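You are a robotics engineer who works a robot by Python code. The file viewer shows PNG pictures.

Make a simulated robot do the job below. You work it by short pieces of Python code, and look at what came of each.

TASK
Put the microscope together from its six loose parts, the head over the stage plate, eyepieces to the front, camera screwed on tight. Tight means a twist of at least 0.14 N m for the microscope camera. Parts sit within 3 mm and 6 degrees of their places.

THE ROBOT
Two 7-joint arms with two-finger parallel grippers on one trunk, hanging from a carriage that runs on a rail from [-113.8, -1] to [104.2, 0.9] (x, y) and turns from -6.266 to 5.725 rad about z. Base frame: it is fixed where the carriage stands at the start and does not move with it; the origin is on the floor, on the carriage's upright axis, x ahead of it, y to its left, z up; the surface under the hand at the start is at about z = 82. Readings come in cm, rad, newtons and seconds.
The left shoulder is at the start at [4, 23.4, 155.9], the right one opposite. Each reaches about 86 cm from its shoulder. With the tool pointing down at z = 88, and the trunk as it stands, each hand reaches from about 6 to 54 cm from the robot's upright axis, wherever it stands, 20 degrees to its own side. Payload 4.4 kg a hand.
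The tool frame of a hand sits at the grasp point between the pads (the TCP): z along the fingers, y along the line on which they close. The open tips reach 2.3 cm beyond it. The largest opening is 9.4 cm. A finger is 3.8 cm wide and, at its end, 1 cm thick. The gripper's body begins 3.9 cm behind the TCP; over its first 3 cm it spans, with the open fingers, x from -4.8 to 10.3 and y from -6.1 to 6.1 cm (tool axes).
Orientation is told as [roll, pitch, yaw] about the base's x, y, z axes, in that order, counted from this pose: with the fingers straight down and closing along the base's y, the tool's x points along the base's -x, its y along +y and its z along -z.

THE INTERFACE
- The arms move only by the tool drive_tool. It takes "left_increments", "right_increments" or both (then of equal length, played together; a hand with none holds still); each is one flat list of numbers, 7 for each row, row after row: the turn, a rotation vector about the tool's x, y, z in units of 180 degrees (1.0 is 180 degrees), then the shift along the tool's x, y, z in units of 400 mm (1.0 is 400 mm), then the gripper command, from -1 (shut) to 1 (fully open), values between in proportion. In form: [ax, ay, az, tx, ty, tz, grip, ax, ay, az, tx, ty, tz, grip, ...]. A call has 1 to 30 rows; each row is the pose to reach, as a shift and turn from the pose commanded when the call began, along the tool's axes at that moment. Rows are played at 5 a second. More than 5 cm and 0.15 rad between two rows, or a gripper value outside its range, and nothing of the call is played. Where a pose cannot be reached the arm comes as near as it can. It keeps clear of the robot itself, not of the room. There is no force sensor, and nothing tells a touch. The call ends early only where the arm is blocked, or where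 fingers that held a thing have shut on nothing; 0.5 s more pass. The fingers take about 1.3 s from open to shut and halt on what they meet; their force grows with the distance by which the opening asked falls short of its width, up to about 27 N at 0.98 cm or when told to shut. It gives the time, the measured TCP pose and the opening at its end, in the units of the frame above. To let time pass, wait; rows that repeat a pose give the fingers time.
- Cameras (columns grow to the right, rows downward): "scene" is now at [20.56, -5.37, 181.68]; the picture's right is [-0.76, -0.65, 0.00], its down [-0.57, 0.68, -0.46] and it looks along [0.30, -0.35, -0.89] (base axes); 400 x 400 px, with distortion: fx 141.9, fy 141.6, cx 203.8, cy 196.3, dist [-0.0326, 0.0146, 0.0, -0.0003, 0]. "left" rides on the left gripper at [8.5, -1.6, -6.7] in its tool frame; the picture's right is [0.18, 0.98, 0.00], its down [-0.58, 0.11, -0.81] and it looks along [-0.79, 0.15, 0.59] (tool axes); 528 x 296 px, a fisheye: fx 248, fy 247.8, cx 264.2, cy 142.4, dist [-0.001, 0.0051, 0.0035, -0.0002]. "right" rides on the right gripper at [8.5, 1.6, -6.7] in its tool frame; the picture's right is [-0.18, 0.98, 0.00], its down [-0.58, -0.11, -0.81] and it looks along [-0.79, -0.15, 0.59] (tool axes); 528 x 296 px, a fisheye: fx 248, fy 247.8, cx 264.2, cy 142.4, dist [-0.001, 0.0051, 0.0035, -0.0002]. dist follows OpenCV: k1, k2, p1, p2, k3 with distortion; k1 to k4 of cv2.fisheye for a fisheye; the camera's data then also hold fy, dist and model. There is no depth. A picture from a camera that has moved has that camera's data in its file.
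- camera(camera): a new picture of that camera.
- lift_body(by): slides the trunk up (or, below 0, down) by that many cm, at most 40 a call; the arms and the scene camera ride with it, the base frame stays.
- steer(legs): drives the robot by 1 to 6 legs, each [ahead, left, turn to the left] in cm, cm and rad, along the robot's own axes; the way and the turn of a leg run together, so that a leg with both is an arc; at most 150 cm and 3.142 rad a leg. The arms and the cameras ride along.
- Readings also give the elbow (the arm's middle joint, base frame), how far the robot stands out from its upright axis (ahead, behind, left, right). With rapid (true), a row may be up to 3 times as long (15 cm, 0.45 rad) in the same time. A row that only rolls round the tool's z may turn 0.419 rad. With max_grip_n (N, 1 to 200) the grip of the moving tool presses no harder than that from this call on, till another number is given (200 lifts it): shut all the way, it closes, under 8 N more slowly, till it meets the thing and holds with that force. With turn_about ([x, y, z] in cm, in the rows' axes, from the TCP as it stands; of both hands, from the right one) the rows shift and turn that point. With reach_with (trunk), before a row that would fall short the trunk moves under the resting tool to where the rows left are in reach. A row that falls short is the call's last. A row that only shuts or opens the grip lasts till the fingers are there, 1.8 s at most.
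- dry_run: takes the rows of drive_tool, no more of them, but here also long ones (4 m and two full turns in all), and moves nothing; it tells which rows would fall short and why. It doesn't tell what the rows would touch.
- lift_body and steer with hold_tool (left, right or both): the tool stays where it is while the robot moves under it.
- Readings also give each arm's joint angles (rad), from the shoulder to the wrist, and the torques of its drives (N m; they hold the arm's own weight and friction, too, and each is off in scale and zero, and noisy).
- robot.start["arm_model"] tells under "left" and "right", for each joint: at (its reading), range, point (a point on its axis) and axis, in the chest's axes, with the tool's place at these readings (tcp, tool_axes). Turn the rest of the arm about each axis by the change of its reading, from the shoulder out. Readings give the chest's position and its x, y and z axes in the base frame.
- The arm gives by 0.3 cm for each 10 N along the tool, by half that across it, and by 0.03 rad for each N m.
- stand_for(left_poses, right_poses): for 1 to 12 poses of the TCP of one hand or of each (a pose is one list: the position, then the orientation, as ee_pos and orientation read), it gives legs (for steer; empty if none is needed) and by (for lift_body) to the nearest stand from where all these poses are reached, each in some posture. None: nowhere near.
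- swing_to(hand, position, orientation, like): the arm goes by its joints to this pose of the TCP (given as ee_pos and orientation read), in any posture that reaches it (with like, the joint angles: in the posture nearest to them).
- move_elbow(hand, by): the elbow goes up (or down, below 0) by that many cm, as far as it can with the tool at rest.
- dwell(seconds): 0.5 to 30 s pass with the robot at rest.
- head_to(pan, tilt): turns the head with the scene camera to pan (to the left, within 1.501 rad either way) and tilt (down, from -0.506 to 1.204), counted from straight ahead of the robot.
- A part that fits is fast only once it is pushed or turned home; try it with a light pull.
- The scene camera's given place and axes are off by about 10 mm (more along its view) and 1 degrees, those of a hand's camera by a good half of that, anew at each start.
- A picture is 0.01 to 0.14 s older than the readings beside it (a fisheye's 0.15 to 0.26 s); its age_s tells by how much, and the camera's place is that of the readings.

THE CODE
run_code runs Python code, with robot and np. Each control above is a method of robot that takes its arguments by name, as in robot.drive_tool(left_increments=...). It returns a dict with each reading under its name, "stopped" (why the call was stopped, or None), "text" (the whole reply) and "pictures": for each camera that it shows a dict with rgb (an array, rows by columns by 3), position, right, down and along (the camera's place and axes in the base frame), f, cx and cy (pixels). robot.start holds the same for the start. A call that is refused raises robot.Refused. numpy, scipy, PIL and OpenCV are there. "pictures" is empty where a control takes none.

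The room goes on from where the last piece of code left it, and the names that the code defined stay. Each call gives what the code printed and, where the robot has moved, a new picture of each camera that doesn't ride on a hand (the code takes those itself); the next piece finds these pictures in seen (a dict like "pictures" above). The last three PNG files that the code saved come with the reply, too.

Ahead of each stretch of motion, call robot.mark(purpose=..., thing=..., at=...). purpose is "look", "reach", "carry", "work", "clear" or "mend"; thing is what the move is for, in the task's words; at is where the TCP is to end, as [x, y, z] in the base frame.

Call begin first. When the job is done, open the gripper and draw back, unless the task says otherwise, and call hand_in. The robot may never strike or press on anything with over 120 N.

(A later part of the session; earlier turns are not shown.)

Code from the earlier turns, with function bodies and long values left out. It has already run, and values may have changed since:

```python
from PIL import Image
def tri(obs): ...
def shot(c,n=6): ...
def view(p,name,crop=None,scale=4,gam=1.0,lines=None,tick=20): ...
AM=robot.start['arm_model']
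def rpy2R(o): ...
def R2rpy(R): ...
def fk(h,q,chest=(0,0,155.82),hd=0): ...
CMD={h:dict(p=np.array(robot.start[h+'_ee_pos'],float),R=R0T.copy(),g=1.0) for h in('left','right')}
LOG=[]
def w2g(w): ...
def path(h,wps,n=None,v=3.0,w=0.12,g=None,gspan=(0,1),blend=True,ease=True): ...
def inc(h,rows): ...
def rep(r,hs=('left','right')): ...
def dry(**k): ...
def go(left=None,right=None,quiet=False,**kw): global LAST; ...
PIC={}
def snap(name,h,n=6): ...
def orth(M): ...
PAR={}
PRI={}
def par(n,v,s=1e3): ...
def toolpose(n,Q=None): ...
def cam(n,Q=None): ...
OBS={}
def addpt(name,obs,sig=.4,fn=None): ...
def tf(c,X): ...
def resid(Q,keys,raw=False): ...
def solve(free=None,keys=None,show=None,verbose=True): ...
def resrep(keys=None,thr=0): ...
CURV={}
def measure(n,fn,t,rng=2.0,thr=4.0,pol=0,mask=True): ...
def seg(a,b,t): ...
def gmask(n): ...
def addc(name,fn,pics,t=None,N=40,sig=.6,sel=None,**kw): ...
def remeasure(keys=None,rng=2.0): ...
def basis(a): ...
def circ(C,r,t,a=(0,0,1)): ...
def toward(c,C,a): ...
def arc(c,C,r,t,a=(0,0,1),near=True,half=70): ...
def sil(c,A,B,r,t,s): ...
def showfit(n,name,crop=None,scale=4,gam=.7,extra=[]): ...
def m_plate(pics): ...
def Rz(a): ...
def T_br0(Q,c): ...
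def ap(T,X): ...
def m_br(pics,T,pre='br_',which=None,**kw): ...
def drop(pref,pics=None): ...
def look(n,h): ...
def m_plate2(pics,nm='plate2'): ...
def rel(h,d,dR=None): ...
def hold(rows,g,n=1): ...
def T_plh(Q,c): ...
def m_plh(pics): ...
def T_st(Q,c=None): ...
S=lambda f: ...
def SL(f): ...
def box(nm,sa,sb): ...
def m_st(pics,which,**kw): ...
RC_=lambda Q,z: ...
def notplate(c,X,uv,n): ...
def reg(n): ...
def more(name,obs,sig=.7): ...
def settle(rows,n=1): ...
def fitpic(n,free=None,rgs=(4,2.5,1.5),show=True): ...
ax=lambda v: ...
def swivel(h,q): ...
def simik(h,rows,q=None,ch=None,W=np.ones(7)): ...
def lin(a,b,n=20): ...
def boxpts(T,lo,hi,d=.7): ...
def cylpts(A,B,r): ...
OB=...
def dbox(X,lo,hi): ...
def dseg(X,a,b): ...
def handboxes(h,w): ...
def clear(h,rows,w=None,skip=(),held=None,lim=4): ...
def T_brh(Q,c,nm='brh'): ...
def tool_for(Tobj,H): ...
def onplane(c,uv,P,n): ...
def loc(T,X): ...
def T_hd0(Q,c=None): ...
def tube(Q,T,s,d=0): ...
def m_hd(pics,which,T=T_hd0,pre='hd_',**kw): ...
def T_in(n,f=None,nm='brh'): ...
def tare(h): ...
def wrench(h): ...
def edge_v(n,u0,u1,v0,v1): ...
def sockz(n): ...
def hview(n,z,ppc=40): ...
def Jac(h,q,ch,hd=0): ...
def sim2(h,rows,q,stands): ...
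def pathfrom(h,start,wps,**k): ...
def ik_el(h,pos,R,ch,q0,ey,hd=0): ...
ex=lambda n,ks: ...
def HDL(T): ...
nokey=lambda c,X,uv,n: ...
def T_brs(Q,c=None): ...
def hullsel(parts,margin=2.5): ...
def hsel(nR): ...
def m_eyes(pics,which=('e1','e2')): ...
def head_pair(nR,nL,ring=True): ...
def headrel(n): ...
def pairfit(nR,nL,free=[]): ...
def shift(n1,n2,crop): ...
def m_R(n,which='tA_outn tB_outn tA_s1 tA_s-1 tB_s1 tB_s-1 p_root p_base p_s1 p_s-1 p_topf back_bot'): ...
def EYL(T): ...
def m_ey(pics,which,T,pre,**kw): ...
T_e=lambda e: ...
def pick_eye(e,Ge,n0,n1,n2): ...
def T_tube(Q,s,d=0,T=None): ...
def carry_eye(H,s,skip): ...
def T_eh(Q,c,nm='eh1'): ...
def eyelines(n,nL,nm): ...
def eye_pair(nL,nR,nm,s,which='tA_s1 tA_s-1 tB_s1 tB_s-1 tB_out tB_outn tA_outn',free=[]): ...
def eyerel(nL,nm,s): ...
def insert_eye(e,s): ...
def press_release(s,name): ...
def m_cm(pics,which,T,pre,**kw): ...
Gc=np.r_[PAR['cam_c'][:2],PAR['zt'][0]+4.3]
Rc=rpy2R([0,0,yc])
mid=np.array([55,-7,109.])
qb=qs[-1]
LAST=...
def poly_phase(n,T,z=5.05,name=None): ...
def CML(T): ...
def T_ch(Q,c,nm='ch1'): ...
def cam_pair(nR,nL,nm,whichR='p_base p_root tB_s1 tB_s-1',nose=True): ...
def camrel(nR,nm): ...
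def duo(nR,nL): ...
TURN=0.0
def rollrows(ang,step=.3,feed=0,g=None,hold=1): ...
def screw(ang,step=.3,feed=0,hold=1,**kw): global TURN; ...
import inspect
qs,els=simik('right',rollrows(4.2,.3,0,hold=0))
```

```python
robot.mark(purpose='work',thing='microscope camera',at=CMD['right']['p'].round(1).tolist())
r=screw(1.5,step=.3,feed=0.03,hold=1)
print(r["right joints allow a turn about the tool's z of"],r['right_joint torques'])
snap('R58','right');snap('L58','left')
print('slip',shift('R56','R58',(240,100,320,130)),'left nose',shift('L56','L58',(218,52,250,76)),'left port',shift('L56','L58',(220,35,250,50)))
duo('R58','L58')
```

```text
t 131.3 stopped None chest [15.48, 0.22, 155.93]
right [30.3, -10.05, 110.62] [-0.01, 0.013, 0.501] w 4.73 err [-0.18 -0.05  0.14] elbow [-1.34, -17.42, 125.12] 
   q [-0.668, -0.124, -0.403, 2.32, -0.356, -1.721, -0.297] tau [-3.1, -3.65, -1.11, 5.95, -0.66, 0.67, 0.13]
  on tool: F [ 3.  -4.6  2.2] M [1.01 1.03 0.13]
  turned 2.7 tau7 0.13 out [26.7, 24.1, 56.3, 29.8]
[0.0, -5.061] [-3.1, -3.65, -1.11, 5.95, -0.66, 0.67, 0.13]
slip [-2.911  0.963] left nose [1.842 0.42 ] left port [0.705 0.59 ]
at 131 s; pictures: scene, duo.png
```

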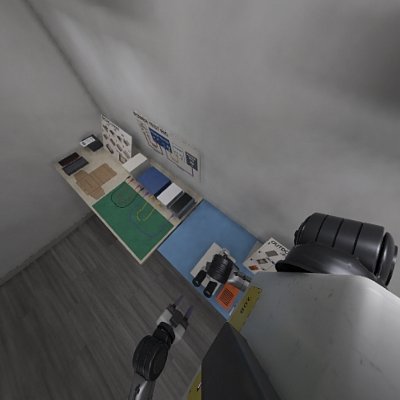

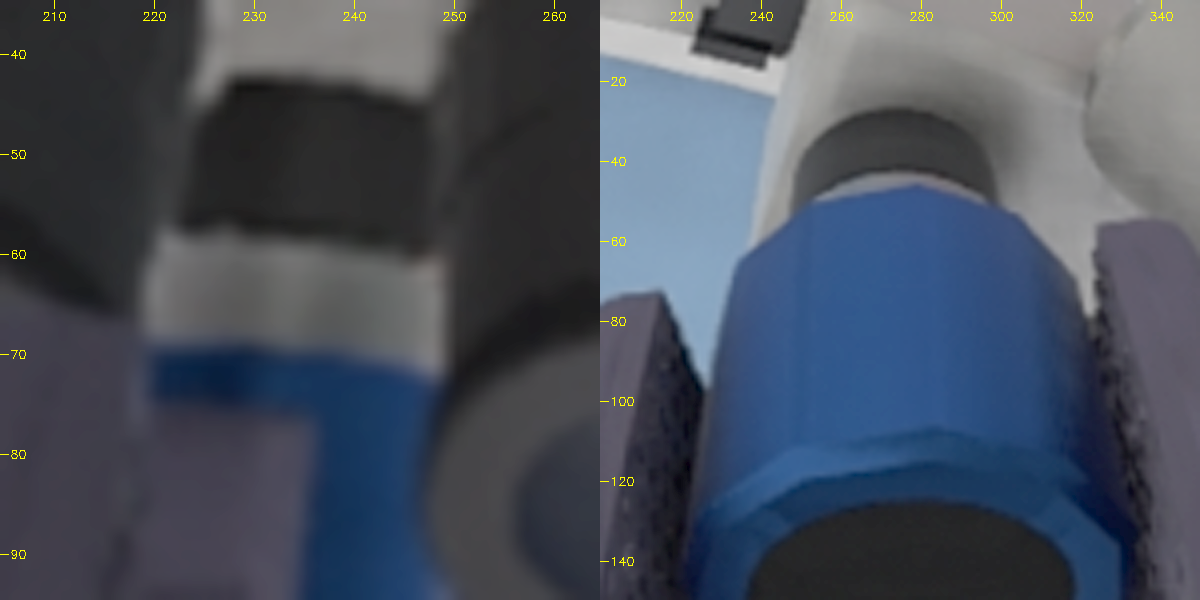

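```python
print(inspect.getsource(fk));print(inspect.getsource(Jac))
for i,(c,r) in enumerate(LOG):
    print(i,r['clock'],r['right_ee_pos'],r['right_width'],r['right_joint angles'],r['right_joint torques'])
Image.fromarray(np.hstack([view(PIC[n],None,(212,35,258,85),10,.7,tick=10) for n in ('L56','L57','L58')])).save('tri.png')
```

```text
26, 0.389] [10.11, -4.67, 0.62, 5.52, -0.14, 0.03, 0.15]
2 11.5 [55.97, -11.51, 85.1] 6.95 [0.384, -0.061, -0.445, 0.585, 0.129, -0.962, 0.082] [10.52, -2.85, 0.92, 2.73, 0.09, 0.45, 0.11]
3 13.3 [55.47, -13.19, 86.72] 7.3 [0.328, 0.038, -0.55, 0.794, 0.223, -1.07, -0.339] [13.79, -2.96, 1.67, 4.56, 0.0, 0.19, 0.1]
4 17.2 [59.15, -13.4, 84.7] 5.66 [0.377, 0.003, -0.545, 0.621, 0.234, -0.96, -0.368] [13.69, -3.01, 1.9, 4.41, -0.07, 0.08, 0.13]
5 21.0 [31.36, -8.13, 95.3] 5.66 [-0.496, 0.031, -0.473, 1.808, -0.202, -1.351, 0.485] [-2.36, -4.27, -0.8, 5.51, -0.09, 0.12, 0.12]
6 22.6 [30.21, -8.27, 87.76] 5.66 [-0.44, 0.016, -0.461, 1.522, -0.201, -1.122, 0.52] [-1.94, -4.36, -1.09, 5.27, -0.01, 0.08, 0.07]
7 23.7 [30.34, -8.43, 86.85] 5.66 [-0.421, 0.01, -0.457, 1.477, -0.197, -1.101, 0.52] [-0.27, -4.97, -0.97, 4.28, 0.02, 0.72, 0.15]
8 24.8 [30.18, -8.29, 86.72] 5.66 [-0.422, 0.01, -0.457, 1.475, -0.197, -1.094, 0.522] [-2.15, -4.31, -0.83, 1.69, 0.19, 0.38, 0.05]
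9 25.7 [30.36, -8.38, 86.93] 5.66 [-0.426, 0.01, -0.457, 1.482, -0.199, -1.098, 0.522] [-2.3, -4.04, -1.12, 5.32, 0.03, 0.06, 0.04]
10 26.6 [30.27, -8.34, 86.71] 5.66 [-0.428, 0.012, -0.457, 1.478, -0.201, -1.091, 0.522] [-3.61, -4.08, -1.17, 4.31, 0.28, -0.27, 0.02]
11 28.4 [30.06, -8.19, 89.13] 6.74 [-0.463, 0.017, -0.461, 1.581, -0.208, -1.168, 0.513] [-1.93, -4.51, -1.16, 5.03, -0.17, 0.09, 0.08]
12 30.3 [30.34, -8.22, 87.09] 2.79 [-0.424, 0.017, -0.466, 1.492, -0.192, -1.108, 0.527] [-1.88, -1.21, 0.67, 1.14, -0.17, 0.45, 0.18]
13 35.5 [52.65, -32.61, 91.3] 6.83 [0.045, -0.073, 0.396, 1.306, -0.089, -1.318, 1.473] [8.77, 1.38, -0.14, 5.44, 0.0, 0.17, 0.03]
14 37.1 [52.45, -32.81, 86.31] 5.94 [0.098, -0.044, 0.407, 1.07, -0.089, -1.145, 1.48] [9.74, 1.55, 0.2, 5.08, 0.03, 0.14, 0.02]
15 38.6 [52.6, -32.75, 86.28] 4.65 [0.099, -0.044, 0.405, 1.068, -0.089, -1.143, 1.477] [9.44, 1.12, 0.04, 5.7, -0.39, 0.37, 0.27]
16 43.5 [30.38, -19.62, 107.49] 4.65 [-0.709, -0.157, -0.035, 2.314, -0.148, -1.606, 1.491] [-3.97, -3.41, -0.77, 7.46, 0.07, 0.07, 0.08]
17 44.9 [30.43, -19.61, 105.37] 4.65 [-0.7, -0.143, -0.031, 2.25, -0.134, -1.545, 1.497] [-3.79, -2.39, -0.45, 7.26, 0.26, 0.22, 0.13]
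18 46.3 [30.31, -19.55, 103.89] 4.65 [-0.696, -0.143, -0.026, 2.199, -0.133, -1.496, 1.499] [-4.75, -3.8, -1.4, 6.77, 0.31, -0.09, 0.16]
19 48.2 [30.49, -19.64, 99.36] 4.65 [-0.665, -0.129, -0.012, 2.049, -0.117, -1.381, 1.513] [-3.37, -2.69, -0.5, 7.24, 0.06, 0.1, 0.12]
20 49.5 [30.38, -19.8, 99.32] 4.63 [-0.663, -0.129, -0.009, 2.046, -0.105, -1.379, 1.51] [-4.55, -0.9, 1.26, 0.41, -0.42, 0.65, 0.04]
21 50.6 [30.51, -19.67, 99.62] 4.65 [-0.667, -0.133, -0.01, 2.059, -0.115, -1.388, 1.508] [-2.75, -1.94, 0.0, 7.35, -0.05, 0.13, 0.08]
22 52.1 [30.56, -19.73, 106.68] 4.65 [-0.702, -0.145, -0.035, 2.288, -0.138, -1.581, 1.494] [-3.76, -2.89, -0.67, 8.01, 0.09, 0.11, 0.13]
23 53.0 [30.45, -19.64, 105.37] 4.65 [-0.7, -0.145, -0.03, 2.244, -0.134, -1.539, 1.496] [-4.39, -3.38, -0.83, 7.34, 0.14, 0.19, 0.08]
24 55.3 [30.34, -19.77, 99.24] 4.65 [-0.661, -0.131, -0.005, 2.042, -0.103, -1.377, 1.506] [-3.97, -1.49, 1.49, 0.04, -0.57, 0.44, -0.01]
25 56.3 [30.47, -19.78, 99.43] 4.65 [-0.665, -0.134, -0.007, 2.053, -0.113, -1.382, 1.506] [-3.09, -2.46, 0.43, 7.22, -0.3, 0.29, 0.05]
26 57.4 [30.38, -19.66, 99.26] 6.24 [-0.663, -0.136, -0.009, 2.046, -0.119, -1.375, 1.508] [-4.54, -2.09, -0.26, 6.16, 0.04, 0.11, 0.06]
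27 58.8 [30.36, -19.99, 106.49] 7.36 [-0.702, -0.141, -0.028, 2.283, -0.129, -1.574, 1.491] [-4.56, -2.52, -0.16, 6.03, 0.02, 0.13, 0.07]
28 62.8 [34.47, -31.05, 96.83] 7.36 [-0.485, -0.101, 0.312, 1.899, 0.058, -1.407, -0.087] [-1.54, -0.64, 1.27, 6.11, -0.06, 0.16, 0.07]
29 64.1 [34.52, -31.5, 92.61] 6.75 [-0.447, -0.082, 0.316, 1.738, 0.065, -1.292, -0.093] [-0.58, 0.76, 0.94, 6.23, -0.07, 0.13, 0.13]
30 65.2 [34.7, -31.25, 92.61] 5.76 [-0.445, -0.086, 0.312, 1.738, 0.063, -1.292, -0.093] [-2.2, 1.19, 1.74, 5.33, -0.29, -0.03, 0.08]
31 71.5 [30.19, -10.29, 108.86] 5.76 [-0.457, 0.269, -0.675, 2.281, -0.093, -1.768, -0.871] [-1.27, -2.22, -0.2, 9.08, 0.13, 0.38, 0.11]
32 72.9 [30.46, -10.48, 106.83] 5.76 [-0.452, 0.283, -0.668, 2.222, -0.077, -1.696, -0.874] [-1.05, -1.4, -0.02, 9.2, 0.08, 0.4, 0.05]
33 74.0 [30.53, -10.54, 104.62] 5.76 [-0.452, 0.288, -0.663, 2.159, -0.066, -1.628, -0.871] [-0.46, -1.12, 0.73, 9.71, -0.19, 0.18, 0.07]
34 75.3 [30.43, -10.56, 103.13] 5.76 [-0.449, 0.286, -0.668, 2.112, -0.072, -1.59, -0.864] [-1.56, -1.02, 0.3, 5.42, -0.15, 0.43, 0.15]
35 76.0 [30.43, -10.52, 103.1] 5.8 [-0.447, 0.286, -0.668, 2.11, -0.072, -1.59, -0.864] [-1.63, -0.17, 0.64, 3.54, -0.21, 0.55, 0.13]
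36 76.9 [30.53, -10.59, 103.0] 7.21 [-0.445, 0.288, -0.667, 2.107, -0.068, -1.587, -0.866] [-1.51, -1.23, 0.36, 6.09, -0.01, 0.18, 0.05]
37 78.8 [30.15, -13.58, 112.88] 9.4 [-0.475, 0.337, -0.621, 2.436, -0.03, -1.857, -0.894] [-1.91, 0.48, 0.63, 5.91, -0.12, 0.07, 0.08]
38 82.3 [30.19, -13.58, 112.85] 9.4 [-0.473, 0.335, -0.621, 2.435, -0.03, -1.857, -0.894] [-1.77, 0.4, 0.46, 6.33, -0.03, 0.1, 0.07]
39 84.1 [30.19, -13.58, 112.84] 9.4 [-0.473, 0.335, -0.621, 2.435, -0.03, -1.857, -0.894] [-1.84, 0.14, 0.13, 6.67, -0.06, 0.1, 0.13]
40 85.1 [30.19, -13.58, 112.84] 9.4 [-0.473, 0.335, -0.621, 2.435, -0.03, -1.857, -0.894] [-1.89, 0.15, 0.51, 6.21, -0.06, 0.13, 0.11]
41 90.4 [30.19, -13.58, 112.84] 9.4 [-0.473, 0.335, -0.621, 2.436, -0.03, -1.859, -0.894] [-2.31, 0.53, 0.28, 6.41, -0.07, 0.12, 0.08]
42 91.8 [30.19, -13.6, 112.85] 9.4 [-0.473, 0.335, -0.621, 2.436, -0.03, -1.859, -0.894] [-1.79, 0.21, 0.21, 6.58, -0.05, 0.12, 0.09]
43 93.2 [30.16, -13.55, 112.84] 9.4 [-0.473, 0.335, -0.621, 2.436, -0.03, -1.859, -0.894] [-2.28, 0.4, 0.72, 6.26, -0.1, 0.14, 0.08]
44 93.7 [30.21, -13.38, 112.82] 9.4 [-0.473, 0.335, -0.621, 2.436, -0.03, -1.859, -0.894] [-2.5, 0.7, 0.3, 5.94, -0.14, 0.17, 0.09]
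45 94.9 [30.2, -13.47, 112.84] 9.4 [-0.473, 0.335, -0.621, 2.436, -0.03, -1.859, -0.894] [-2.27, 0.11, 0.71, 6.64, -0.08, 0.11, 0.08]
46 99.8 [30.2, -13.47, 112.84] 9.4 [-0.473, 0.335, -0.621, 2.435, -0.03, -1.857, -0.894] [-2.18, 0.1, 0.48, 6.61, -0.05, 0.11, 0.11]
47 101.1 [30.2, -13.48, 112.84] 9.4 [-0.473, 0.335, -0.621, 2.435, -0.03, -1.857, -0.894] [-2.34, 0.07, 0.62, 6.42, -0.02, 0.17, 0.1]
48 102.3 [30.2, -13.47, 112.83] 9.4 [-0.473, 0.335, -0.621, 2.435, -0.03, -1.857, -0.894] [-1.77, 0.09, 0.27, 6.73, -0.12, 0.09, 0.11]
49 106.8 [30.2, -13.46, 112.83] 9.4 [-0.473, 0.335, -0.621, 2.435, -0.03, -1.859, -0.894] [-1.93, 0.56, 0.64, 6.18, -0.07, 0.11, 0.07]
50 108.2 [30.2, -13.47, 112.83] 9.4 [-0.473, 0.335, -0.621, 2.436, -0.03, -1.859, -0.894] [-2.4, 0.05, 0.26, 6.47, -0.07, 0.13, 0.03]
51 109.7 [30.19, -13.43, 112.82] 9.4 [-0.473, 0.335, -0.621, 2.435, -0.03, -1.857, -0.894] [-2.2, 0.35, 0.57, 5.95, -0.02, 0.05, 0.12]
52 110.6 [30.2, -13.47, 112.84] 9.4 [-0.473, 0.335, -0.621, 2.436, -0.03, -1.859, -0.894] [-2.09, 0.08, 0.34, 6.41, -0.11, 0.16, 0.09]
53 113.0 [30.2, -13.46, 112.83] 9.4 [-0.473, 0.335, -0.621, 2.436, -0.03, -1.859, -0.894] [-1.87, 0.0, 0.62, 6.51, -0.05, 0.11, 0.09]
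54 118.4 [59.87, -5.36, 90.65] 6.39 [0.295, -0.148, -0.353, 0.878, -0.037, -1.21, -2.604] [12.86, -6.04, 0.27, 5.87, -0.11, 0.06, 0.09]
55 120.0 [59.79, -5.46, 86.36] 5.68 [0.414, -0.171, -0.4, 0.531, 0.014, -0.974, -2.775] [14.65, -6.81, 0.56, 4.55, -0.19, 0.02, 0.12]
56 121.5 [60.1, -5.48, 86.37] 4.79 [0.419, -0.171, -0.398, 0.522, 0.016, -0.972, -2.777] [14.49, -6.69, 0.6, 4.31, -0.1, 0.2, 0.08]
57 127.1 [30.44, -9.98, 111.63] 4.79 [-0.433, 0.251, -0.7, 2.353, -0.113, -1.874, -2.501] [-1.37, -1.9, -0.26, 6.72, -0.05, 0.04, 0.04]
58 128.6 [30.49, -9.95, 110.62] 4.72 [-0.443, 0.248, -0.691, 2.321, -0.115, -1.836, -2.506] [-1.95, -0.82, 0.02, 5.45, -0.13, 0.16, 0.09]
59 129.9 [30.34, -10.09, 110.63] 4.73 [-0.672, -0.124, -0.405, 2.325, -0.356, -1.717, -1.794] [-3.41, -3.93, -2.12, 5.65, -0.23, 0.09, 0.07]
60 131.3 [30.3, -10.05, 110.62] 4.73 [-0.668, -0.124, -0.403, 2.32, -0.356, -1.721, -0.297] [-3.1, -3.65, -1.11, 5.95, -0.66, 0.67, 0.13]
at 131 s; pictures: tri.png
```

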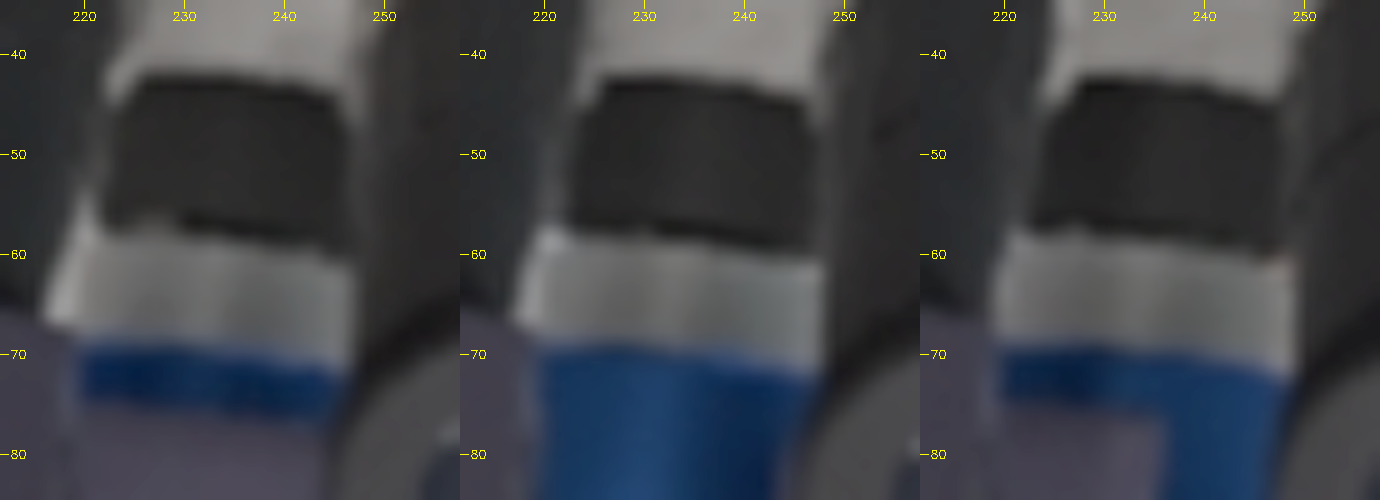

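```python
r=screw(1.5,step=.3,feed=0.02,hold=1)
print(r["right joints allow a turn about the tool's z of"],r['right_joint torques'])
snap('R59','right');snap('L59','left')
print('left nose',shift('L56','L59',(218,52,250,76)),'left port',shift('L56','L59',(220,35,250,50)))
duo('R59','L59')
```

```text
t 132.8 stopped None chest [15.48, 0.19, 155.93]
right [30.27, -9.91, 110.57] [-0.013, -0.01, -1.001] w 4.73 err [-0.21  0.09  0.11] elbow [-1.32, -17.39, 125.23] 
   q [-0.668, -0.126, -0.407, 2.316, -0.36, -1.716, 1.206] tau [-2.85, -4.49, -1.56, 5.83, -0.17, 0.74, 0.14]
  on tool: F [ 2.  -6.   2.5] M [0.76 0.84 0.15]
  turned 4.2 tau7 0.14 out [26.7, 24.1, 56.3, 29.8]
[0.0, -6.283] [-2.85, -4.49, -1.56, 5.83, -0.17, 0.74, 0.14]
left nose [2.157 0.429] left port [0.731 0.473]
at 133 s; pictures: scene, duo.png
```

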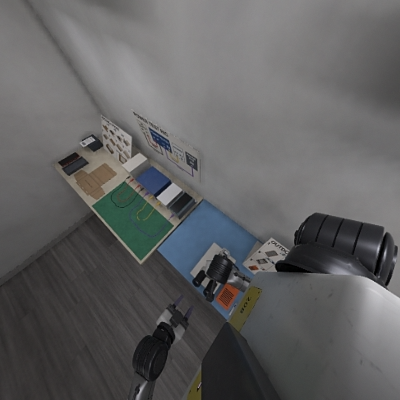

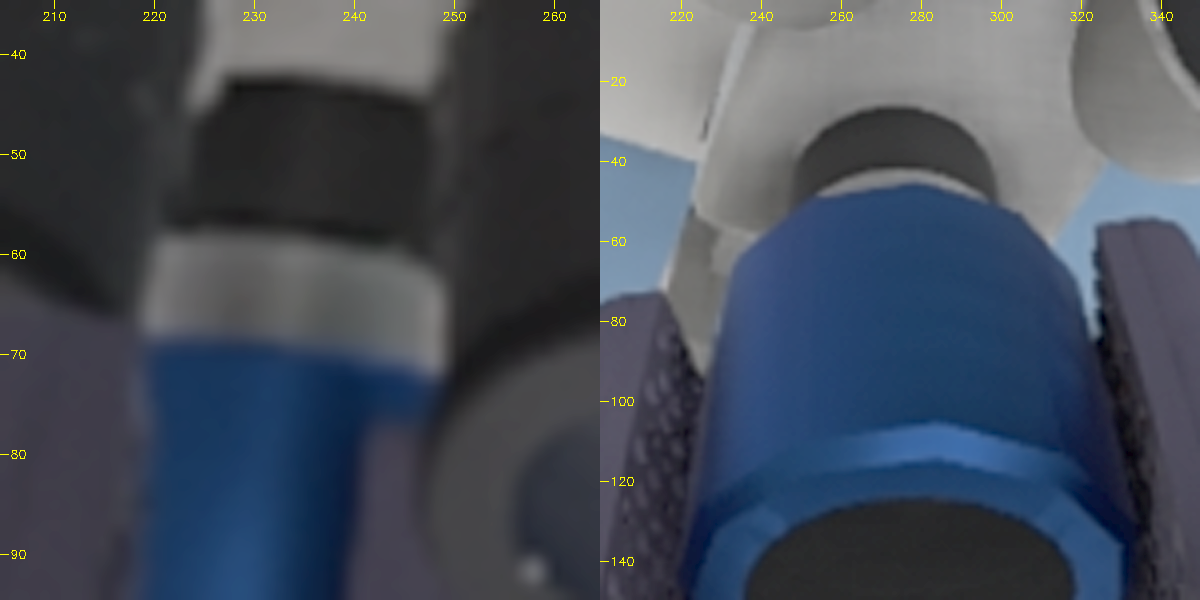

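```python
r=screw(1.56,step=.32,feed=0.02,hold=1)
print(r["right joints allow a turn about the tool's z of"],r['right_joint torques'])
snap('R60','right');snap('L60','left')
print('left nose',shift('L56','L60',(218,52,250,76)),'left port',shift('L56','L60',(220,35,250,50)))
duo('R60','L60')
```

```text
t 134.2 stopped None chest [15.38, 0.16, 156.02]
right [30.29, -9.94, 110.54] [0.009, -0.011, -2.559] w 4.73 err [-0.19  0.06  0.1 ] elbow [-1.37, -17.63, 124.89] 
   q [-0.667, -0.117, -0.41, 2.318, -0.354, -1.721, 2.773] tau [-3.28, -3.99, -1.58, 6.34, -0.46, 0.56, 0.16]
  on tool: F [ 3.9 -5.2  0.5] M [0.94 1.02 0.16]
  turned 5.76 tau7 0.16 out [26.7, 24.1, 56.3, 29.8]
[0.0, -6.283] [-3.28, -3.99, -1.58, 6.34, -0.46, 0.56, 0.16]
left nose [1.527 0.212] left port [0.346 0.523]
at 134 s; pictures: scene, duo.png
```

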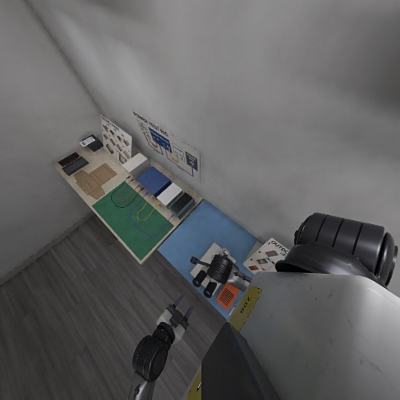

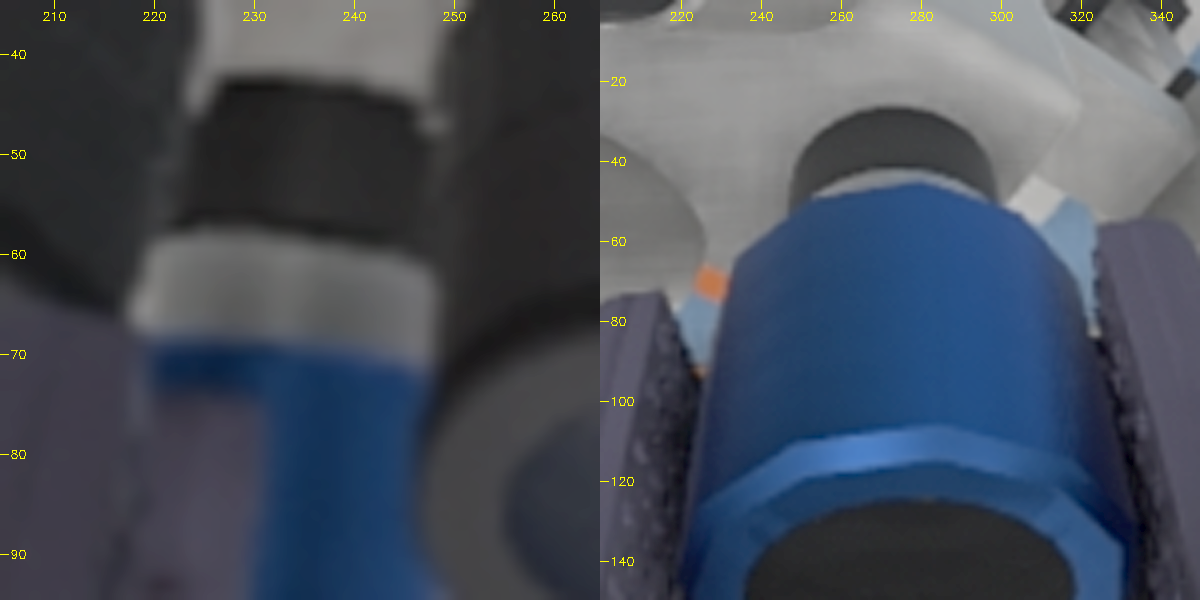

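```python
print('like',qb.round(3))
qs,el=simik('right',pathfrom('right',(mid,Rc,0),[(Gc+[-.3,0,10],Rc),(Gc+[0,0,4.3],Rc)]),qb);print('pred',qs[-1].round(3),'got',LOG[54][1]['right_joint angles'])
print(list(OB))
for w in (4.73,5.9,6.3):
    c=CMD['right'];res={}
    for a in np.arange(0,5.3,.1):
        R=c['R']@Rz(-a)
        for k,X in OB.items():
            if k=='cam':continue
            Xl=(X-c['p'])@R
            for n,b in handboxes('right',w).items():
                d=dbox(Xl,*b)
                if d<res.get((k,n),(4,))[0]:res[(k,n)]=(round(float(d),2),round(a,1))
    print(w,res)
print(handboxes('right',6.))
```

```text
like [ 0.049 -0.167 -0.304  1.751 -0.15  -1.845 -2.726]
pred [ 0.287 -0.19  -0.253  0.861 -0.113 -1.19  -2.66 ] got [0.295, -0.148, -0.353, 0.878, -0.037, -1.21, -2.604]
['post', 'head', 'e1', 'e2', 'cam', 'wall', 'chart', 'br']
4.73 {('head', 'f+'): (1.53, np.float64(3.2)), ('head', 'f-'): (1.53, np.float64(0.1)), ('e1', 'f-'): (2.31, np.float64(0.3)), ('e2', 'f-'): (2.24, np.float64(4.8)), ('e2', 'f+'): (2.23, np.float64(1.7)), ('e1', 'f+'): (2.3, np.float64(3.5))}
5.9 {('head', 'f+'): (1.29, np.float64(2.5)), ('head', 'f-'): (1.3, np.float64(4.8)), ('e1', 'f-'): (2.0, np.float64(0.3)), ('e2', 'f-'): (1.96, np.float64(4.9)), ('e2', 'f+'): (1.97, np.float64(1.7)), ('e1', 'f+'): (2.01, np.float64(2.6))}
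6.3 {('head', 'f+'): (1.17, np.float64(2.5)), ('head', 'f-'): (1.16, np.float64(4.9)), ('e1', 'f-'): (1.92, np.float64(0.2)), ('e2', 'f-'): (1.82, np.float64(5.0)), ('e2', 'f+'): (1.83, np.float64(2.6)), ('e1', 'f+'): (1.91, np.float64(3.3))}
{'f+': ([-1.9, 3.0, -3.9], [1.9, 4.5, 2.35]), 'f-': ([-1.9, -4.5, -3.9], [1.9, -3.0, 2.35]), 'body': ([-3, -6.1, -10], [3, 6.1, -3.9]), 'box': ([-4.8, -3, -11], [-3, 3, -6]), 'cam': ([6.5, -0.6000000000000001, -10], [10.8, 3.8000000000000003, -4.8]), 'stalk': ([3, -0.5, -12], [9, 2.5, -7.5]), 'wrist': ([-4.3, -4.3, -21], [4.3, 4.3, -10])}
at 134 s; pictures: none, as the robot has not moved
```

```python
c=CMD['right']
r=go(right=[(c['p'],c['R'],w2g(6.2))])
print(r['robot x, y, heading'],r['left_ee_pos'])
look('R61','right');look('L61','left')
print('left nose',shift('L60','L61',(218,52,250,70)),'left port',shift('L60','L61',(220,35,250,50)))
duo('R61','L61')
```

```text
t 135.0 stopped None chest [15.39, 0.15, 156.01]
right [30.42, -9.92, 110.32] [0.013, -0.011, -2.562] w 6.24 err [-0.06  0.08 -0.12] elbow [-1.37, -17.63, 124.89] 
   q [-0.667, -0.119, -0.407, 2.316, -0.354, -1.716, 2.773] tau [-3.4, -4.58, -1.59, 6.16, -0.04, 0.08, 0.05]
[15.3, 0.59, -0.004] [31.97, 9.47, 112.14]
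R61 pose [ 30.406 -10.057 110.234] [ 0.011 -0.013 -2.562] vs cmd [-0.07 -0.06 -0.21] [-0.001  0.002 -0.002] vs read [-0.01 -0.14 -0.09]
L61 pose [ 31.934   9.549 112.281] [ 0.007 -0.802 -1.559] vs cmd [0.13 0.05 0.28] [ 0.002 -0.004  0.003] vs read [-0.04  0.08  0.14]
left nose [-0.799 -0.272] left port [-0.155 -0.075]
at 135 s; pictures: scene, duo.png
```

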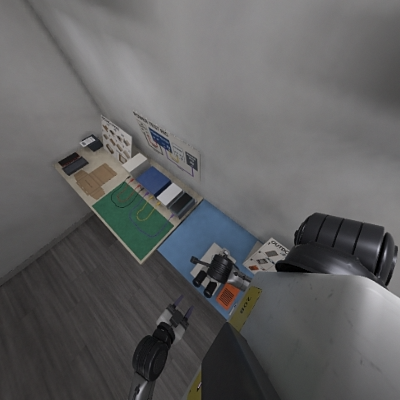

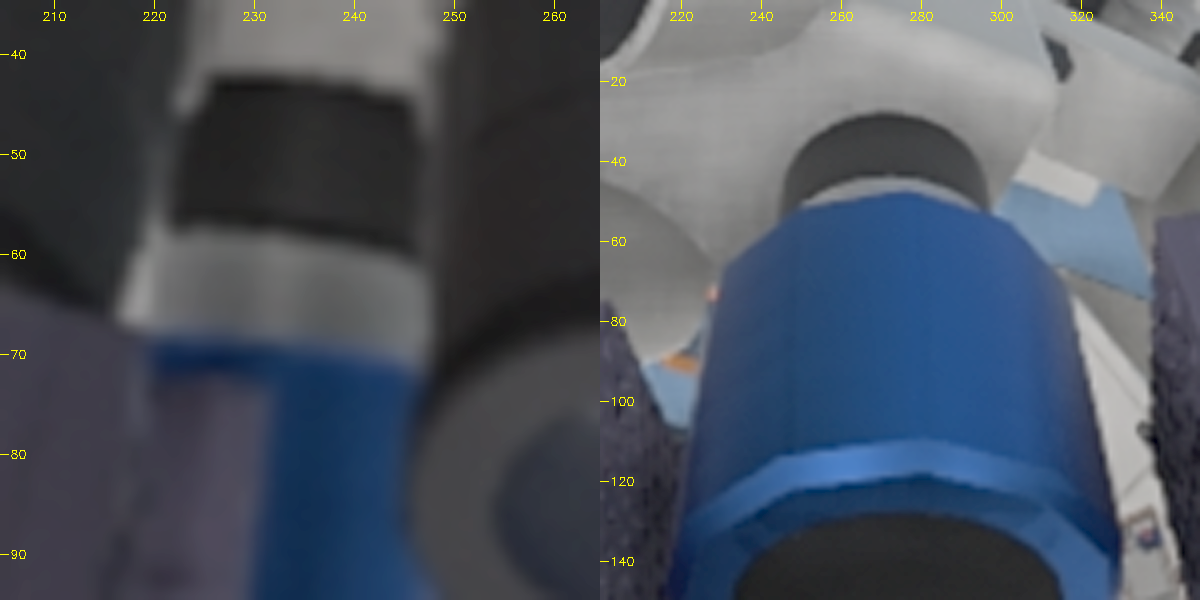

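```python
def camfit(n,init,show=False):
    nm='c_'+n;PAR[nm]=np.array(init,float)
    PRI[nm]=(PAR[nm].copy(),np.array([.4,.4,.4,.004,.004])) if isinstance(PRI['ch1'],tuple) else None
    TC=T_in(n,T_ch,nm)
    m_cm([n],'body_bot body_s1 body_s-1 capf',TC,nm+'_',thr=2)
    K=[k for k in CURV if k[1]==n and k[0].startswith(nm)]
    for rg in (3.5,2,1.3): remeasure(K,rg);solve([nm],verbose=False)
    resrep([k for k in K if k in OBS]);print(n,PAR[nm]);return PAR[nm]
print(PRI['ch1'])
a=camfit('R60',PAR['ch1']);b=camfit('R61',PAR['ch1']+[0,-.17,-.17,0,0])
print('axis minus TCP, base frame',CMD['right']['R']@np.r_[b[:2],0])
showfit('R61','r.png',(200,0,350,160),6,.7)
```

```text
(array([0.  , 0.  , 4.15, 0.  , 0.  ]), array([0.2  , 0.05 , 0.12 , 0.004, 0.003]))
c_R60_body_bot/R60 0.57(14); c_R60_capf/R60 0.12(13)
R60 [ 0.006 -0.004  4.214 -0.001  0.   ]
c_R61_body_bot/R61 0.52(13); c_R61_body_s1/R61 0.23(4); c_R61_capf/R61 0.14(16)
R61 [-0.041 -0.141  4.132 -0.002  0.001]
axis minus TCP, base frame [-0.112  0.095 -0.001]
at 135 s; pictures: r.png
```

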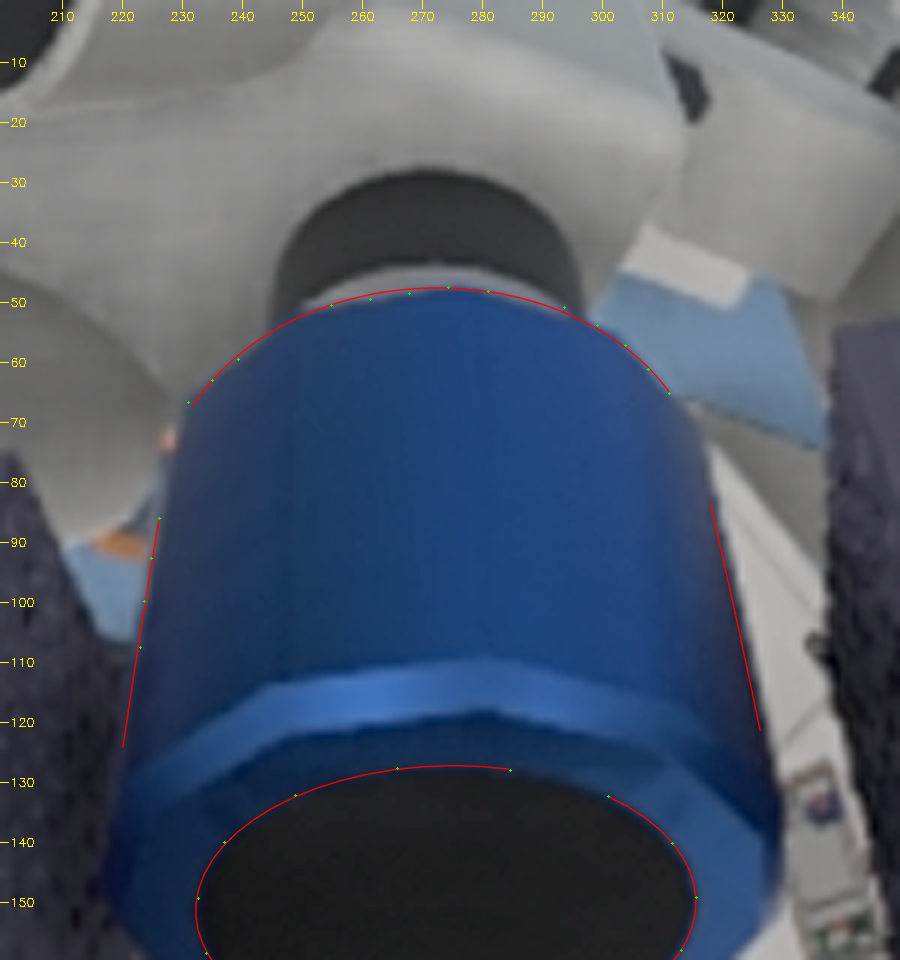

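```python
def unwind(ang,d):
    global LAST
    c=CMD['right'];p=c['p']+np.array(d,float);R=c['R']@Rz(-ang);q=np.array(LAST['right_joint angles']);q[6]-=ang
    robot.mark(purpose='reach',thing='microscope camera',at=p.round(1).tolist())
    try: r=robot.swing_to(hand='right',position=p.tolist(),orientation=R2rpy(R).tolist(),like=q.tolist())
    except robot.Refused as e:
        print('refused',e);return None
    LAST=r;c.update(p=p,R=R);LOG.append(({h:dict(CMD[h]) for h in CMD},{a:b for a,b in r.items() if a!='pictures'}));rep(r,['right']);print('like',q.round(3),r['stands out']);return r
print(np.abs(rpy2R(R2rpy(CMD['right']['R']@Rz(-5.236)))-CMD['right']['R']@Rz(-5.236)).max())
r=unwind(np.radians(300),[-.12,.05,.08])
if r:
    look('R62','right');snap('L62','left')
    b=camfit('R62',PAR['ch1']);print('axis minus TCP',CMD['right']['R']@np.r_[b[:2],0])
    print('left nose',shift('L61','L62',(222,52,246,70)),'left port',shift('L61','L62',(220,35,250,50)))
    duo('R62','L62')
```

```text
3.3306690738754696e-16
refused it found no way there; nothing moved
at 135 s; pictures: scene
```

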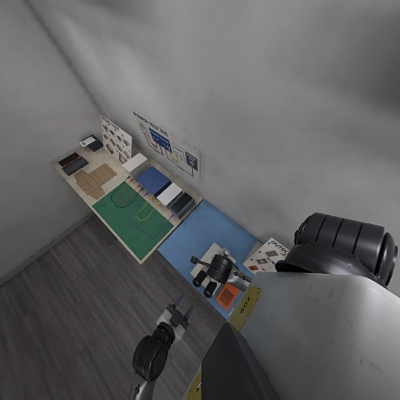

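```python
for c_,r_ in LOG[28:40:2]+LOG[54:60]: print(r_['right_elbow'],r_['stands out'],r_['chest position'],r_['robot x, y, heading'])
c=CMD['right'];q0=np.array(LAST['right_joint angles']);ch0=np.array(LAST['chest position'])
def sim_stand(dx,dz,hd,ang=5.236,show=False):
    q=q0.copy()
    def tf(p,R,s):
        ch=ch0+np.array([dx,0,dz])*s;H=Rz(hd*s);return ch0+H.T@(p-ch),H.T@R,0
    qs,el=simik('right',[tf(c['p'],c['R'],s) for s in np.linspace(0,1,25)],q,ch0)
    e0=np.array([ch0+np.array([dx,0,dz])*s+Rz(hd*s)@(e-ch0) for s,e in zip(np.linspace(0,1,25),el)])
    qs2,el=simik('right',[tf(c['p'],c['R']@Rz(-a),1) for a in np.linspace(0,ang,27)],qs[-1],ch0)
    el=ch0+[dx,0,dz]+(el-ch0)@Rz(hd).T
    if show: print(np.c_[qs2.round(2),el.round(1)][::2])
    return min(el[:,1].min(),e0[:,1].min()),qs2[-1]
sim_stand(0,0,0,show=True)
for dx in (0,-10,-20,-25,-30):
    print(dx,[(dz,hd,round(float(sim_stand(dx,dz,hd)[0]),1)) for dz in (0,7) for hd in (0,.3,.6,.9)])
```

```text
[4.45, -20.43, 121.58] [26.7, 18.1, 50.1, 36.6] [15.38, 0.13, 155.95] [15.29, 0.59, -0.004]
[5.65, -20.9, 120.87] [26.7, 16.8, 50.1, 36.7] [15.39, 0.15, 155.95] [15.3, 0.59, -0.004]
[5.47, -31.69, 122.05] [26.7, 17.6, 50.1, 39.4] [15.36, 0.14, 155.96] [15.29, 0.59, -0.004]
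[5.85, -32.14, 121.7] [26.7, 17.4, 50.1, 39.6] [15.37, 0.13, 155.99] [15.29, 0.59, -0.004]
[6.08, -32.22, 122.16] [26.7, 17.3, 50.1, 39.6] [15.38, 0.13, 155.96] [15.3, 0.59, -0.004]
[5.38, -34.04, 122.95] [36.4, 18.0, 30.0, 41.7] [15.38, 0.13, 155.97] [15.29, 0.59, -0.004]
[32.9, -16.82, 121.33] [55.8, 9.4, 56.3, 30.0] [15.37, 0.13, 155.96] [15.29, 0.59, -0.004]
[36.67, -16.1, 123.47] [56.0, 9.4, 56.3, 30.1] [15.38, 0.14, 155.96] [15.29, 0.59, -0.004]
[36.91, -15.64, 123.36] [56.2, 9.4, 56.3, 30.1] [15.37, 0.13, 155.96] [15.29, 0.59, -0.004]
[6.53, -30.44, 121.62] [26.7, 17.1, 56.3, 38.7] [15.37, 0.13, 155.95] [15.29, 0.59, -0.004]
[5.96, -30.64, 121.58] [26.7, 17.4, 56.3, 38.5] [15.38, 0.13, 155.98] [15.29, 0.59, -0.004]
[-1.21, -17.51, 125.18] [26.7, 24.2, 56.3, 29.8] [15.37, 0.13, 155.91] [15.3, 0.59, -0.004]
[[ -0.66  -0.12  -0.41   2.31  -0.35  -1.72   2.77  -1.2  -17.7  125.1 ]
 [ -0.6    0.02  -0.49   2.31  -0.28  -1.77   2.53   0.6  -22.5  123.5 ]
 [ -0.52   0.14  -0.59   2.31  -0.19  -1.81   2.29   3.   -26.9  122.4 ]
 [ -0.44   0.26  -0.69   2.31  -0.11  -1.83   2.05   6.   -30.9  121.7 ]
 [ -0.34   0.36  -0.8    2.31  -0.02  -1.84   1.81   9.5  -34.2  121.5 ]
 [ -0.24   0.44  -0.92   2.31   0.06  -1.84   1.55  13.1  -36.9  121.6 ]
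 [ -0.13   0.5   -1.04   2.31   0.13  -1.82   1.29  16.7  -39.   122.  ]
 [ -0.01   0.55  -1.17   2.31   0.2   -1.8    1.01  20.2  -40.5  122.6 ]
 [  0.1    0.59  -1.29   2.31   0.26  -1.78   0.72  23.6  -41.5  123.4 ]
 [  0.21   0.61  -1.41   2.31   0.31  -1.75   0.42  26.8  -42.2  124.4 ]
 [  0.33   0.62  -1.53   2.31   0.35  -1.71   0.12  29.9  -42.4  125.4 ]
 [  0.44   0.62  -1.65   2.31   0.4   -1.68  -0.19  32.9  -42.4  126.6 ]
 [  0.55   0.6   -1.77   2.31   0.43  -1.64  -0.5   35.8  -42.   127.8 ]
 [  0.65   0.58  -1.88   2.31   0.47  -1.59  -0.81  38.7  -41.3  129.3 ]]
0 [(0, 0, -42.4), (0, 0.3, -42.4), (0, 0.6, -42.4), (0, 0.9, -24.2), (7, 0, -42.0), (7, 0.3, -42.0), (7, 0.6, -41.5), (7, 0.9, -23.4)]
-10 [(0, 0, -42.2), (0, 0.3, -42.4), (0, 0.6, -42.3), (0, 0.9, -41.6), (7, 0, -41.2), (7, 0.3, -41.5), (7, 0.6, -41.3), (7, 0.9, -40.0)]
-20 [(0, 0, -41.0), (0, 0.3, -41.7), (0, 0.6, -41.8), (0, 0.9, -41.0), (7, 0, -39.3), (7, 0.3, -40.3), (7, 0.6, -40.4), (7, 0.9, -39.3)]
-25 [(0, 0, -39.7), (0, 0.3, -41.0), (0, 0.6, -41.2), (0, 0.9, -40.4), (7, 0, -37.9), (7, 0.3, -39.3), (7, 0.6, -39.6), (7, 0.9, -38.6)]
-30 [(0, 0, -37.9), (0, 0.3, -39.8), (0, 0.6, -40.3), (0, 0.9, -39.6), (7, 0, -35.9), (7, 0.3, -38.0), (7, 0.6, -38.5), (7, 0.9, -37.7)]
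at 135 s; pictures: none, as the robot has not moved
```

```python
c=CMD['right'];ax=-c['R'][:,2];cc=c['p']+[-.11,.09,0]
OB['cam']=cylpts(cc-ax*3.05,cc+ax*1.2,2.42)
def ringclear(p,w):
    res={}
    for a in np.arange(0,5.3,.1):
        R=c['R']@Rz(-a)
        for k,X in OB.items():
            Xl=(X-p)@R
            for n,b in handboxes('right',w).items():
                d=dbox(Xl,*b)
                if d<res.get(k,(5,))[0]:res[k]=(round(float(d),2),n)
    return res
for lift in (0,1,2,3,4,5):
    p=cc+ax*lift;qs,el=simik('right',[(cc+ax*lift*s,c['R'],1) for s in np.linspace(0,1,6)])
    print(lift,ringclear(p,9.4),qs[-1].round(2))
```

```text
0 {'head': (0.25, 'f+'), 'e1': (0.33, 'f+'), 'e2': (0.34, 'f+'), 'cam': (2.28, 'f+')} [-0.67 -0.12 -0.41  2.31 -0.36 -1.71  2.77]
1 {'head': (0.73, 'f-'), 'e1': (0.96, 'f-'), 'e2': (0.95, 'f+'), 'cam': (2.28, 'f+')} [-0.67 -0.12 -0.42  2.34 -0.37 -1.74  2.77]
2 {'head': (1.69, 'f+'), 'e1': (1.58, 'f+'), 'e2': (1.56, 'f-'), 'cam': (2.28, 'f+')} [-0.67 -0.13 -0.43  2.37 -0.38 -1.77  2.76]
3 {'head': (2.68, 'f+'), 'e1': (2.32, 'f-'), 'e2': (2.31, 'f+'), 'cam': (2.28, 'f+')} [-0.66 -0.13 -0.44  2.39 -0.39 -1.8   2.75]
4 {'head': (3.68, 'f+'), 'e1': (2.97, 'f-'), 'e2': (2.96, 'f+'), 'cam': (2.32, 'f+')} [-0.66 -0.14 -0.45  2.42 -0.4  -1.83  2.74]
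5 {'head': (4.68, 'f+'), 'e1': (3.67, 'f+'), 'cam': (2.7, 'f+'), 'e2': (3.66, 'f+')} [-0.66 -0.15 -0.46  2.45 -0.42 -1.87  2.73]
at 135 s; pictures: none, as the robot has not moved
```

```python
GRIP=c['p']+[-.12,.05,0]
robot.mark(purpose='reach',thing='microscope camera',at=GRIP.round(1).tolist())
r=go(right=path('right',[(GRIP+ax*3.1,c['R'])],n=4,g=1.,gspan=(0,.9)),max_grip_n=200)
r=unwind(np.radians(300),[0,0,0])
if r:
    look('R62','right');snap('L62','left')
    b=camfit('R62',PAR['ch1']+[0,0,3,0,0]);print('axis minus TCP',CMD['right']['R']@np.r_[b[:2],0])
    print('left nose',shift('L61','L62',(222,52,246,70)),'left port',shift('L61','L62',(220,35,250,50)))
    duo('R62','L62')
```

```text
t 136.3 stopped None chest [15.45, 0.06, 155.73]
right [30.49, -9.89, 113.66] [0.013, -0.011, -2.562] w 9.4 err [0.13 0.01 0.12] elbow [-1.17, -17.04, 125.04] 
   q [-0.661, -0.136, -0.442, 2.405, -0.394, -1.815, 2.751] tau [-3.38, -4.99, -2.12, 5.72, -0.05, 0.16, 0.14]
t 142.7 stopped None chest [15.47, 0.09, 155.82]
right [30.43, -9.87, 113.47] [0.01, 0.003, 2.678] w 9.4 err [ 0.07  0.03 -0.07] elbow [-0.51, -18.98, 124.44] 
   q [-0.641, -0.086, -0.469, 2.403, -0.361, -1.829, -2.428] tau [-4.21, -4.67, -2.02, 6.11, -0.19, 0.16, 0.08]
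like [-0.661 -0.136 -0.442  2.405 -0.394 -1.815 -2.485] [26.7, 23.6, 56.3, 29.6]
R62 pose [ 30.287  -9.772 113.414] [0.011 0.003 2.679] vs cmd [-0.08  0.13 -0.13] [ 0.004 -0.     0.003] vs read [-0.14  0.1  -0.06]
c_R62_body_bot/R62 0.36(15); c_R62_body_s1/R62 0.33(5); c_R62_body_s-1/R62 1.09(3); c_R62_capf/R62 0.18(16)
R62 [ 0.079  0.019  7.212 -0.    -0.   ]
axis minus TCP [ 0.061 -0.053  0.001]
left nose [ 0.307 -0.135] left port [ 0.057 -0.091]
at 143 s; pictures: scene, duo.png
```

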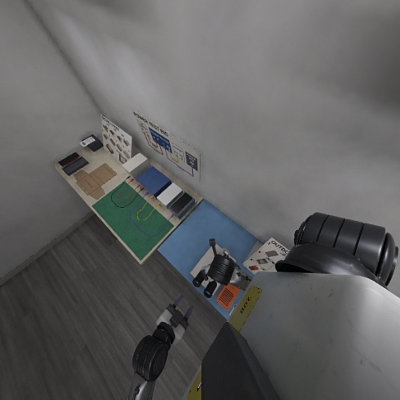

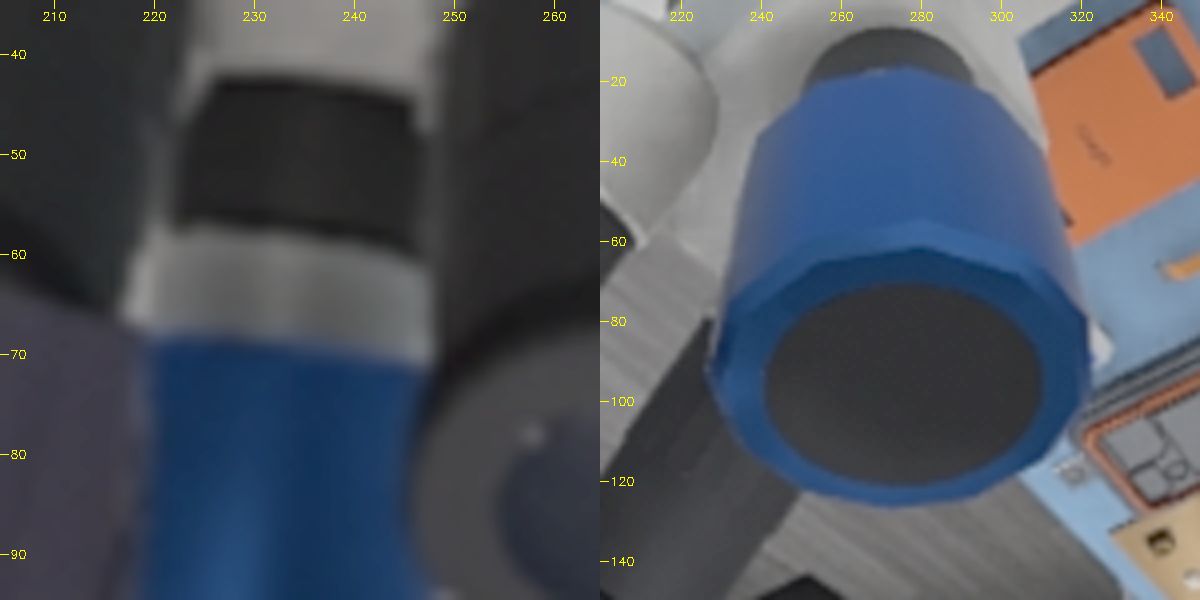

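```python
def regrip(p,n=6):
    c=CMD['right'];robot.mark(purpose='reach',thing='microscope camera',at=p.round(1).tolist())
    rows=[(a,R,w2g(5.6)) for a,R,g in path('right',[(p,c['R'])],n=5)]
    r=go(right=rows,max_grip_n=200);tare('right')
    if r['stopped']: return None
    c=CMD['right'];r=go(right=[(c['p'],c['R'],-1.)],max_grip_n=n);wrench('right');return r
GRIP=GRIP+[.03,-.03,0]
r=regrip(GRIP)
if r and 4.55<r['right_width']<4.9:
    snap('R63','right');snap('L63','left')
    robot.mark(purpose='work',thing='microscope camera',at=GRIP.round(1).tolist())
    r=screw(1.31,step=.33,feed=0.05,hold=1)
    snap('R64','right');snap('L64','left')
    def trio(ns,nL): Image.fromarray(np.hstack([view(PIC[nL],None,(210,35,260,95),10,.7,tick=10)]+[view(PIC[n],None,(210,0,340,150),4,.6,tick=20) for n in ns])).save('duo.png')
    trio(['R63','R64'],'L64')
```

```text
t 144.2 stopped None chest [15.47, 0.08, 155.81]
right [30.44, -9.9, 110.46] [0.01, 0.003, 2.678] w 5.6 err [0.05 0.08 0.02] elbow [-0.55, -19.97, 124.4] 
   q [-0.642, -0.061, -0.445, 2.32, -0.321, -1.738, -2.398] tau [-3.31, -3.59, -1.66, 6.05, 0.0, 0.18, -0.01]
t 145.5 stopped None chest [15.47, 0.08, 155.81]
right [30.45, -9.93, 110.45] [0.012, 0.003, 2.678] w 4.74 err [0.06 0.05 0.01] elbow [-0.55, -19.97, 124.4] 
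   q [-0.642, -0.059, -0.443, 2.32, -0.321, -1.738, -2.398] tau [-3.6, -3.88, -1.65, 5.86, -0.13, 0.12, 0.13]
  on tool: F [ 0.4 -0.6  0.3] M [0.19 0.03 0.14]
t 146.9 stopped None chest [15.46, 0.08, 155.84]
right [30.34, -10.08, 110.36] [-0.001, 0.017, 1.365] w 4.73 err [-0.05 -0.1  -0.03] elbow [-1.42, -16.75, 125.39] 
   q [-0.681, -0.143, -0.393, 2.318, -0.368, -1.703, -1.183] tau [-3.52, -4.35, -1.46, 6.9, -0.23, 0.42, 0.09]
  on tool: F [ 0.6  0.5 -1.9] M [0.05 0.3  0.12]
  turned 7.07 tau7 0.09 out [26.7, 24.3, 56.3, 29.9]
at 147 s; pictures: scene, duo.png
```

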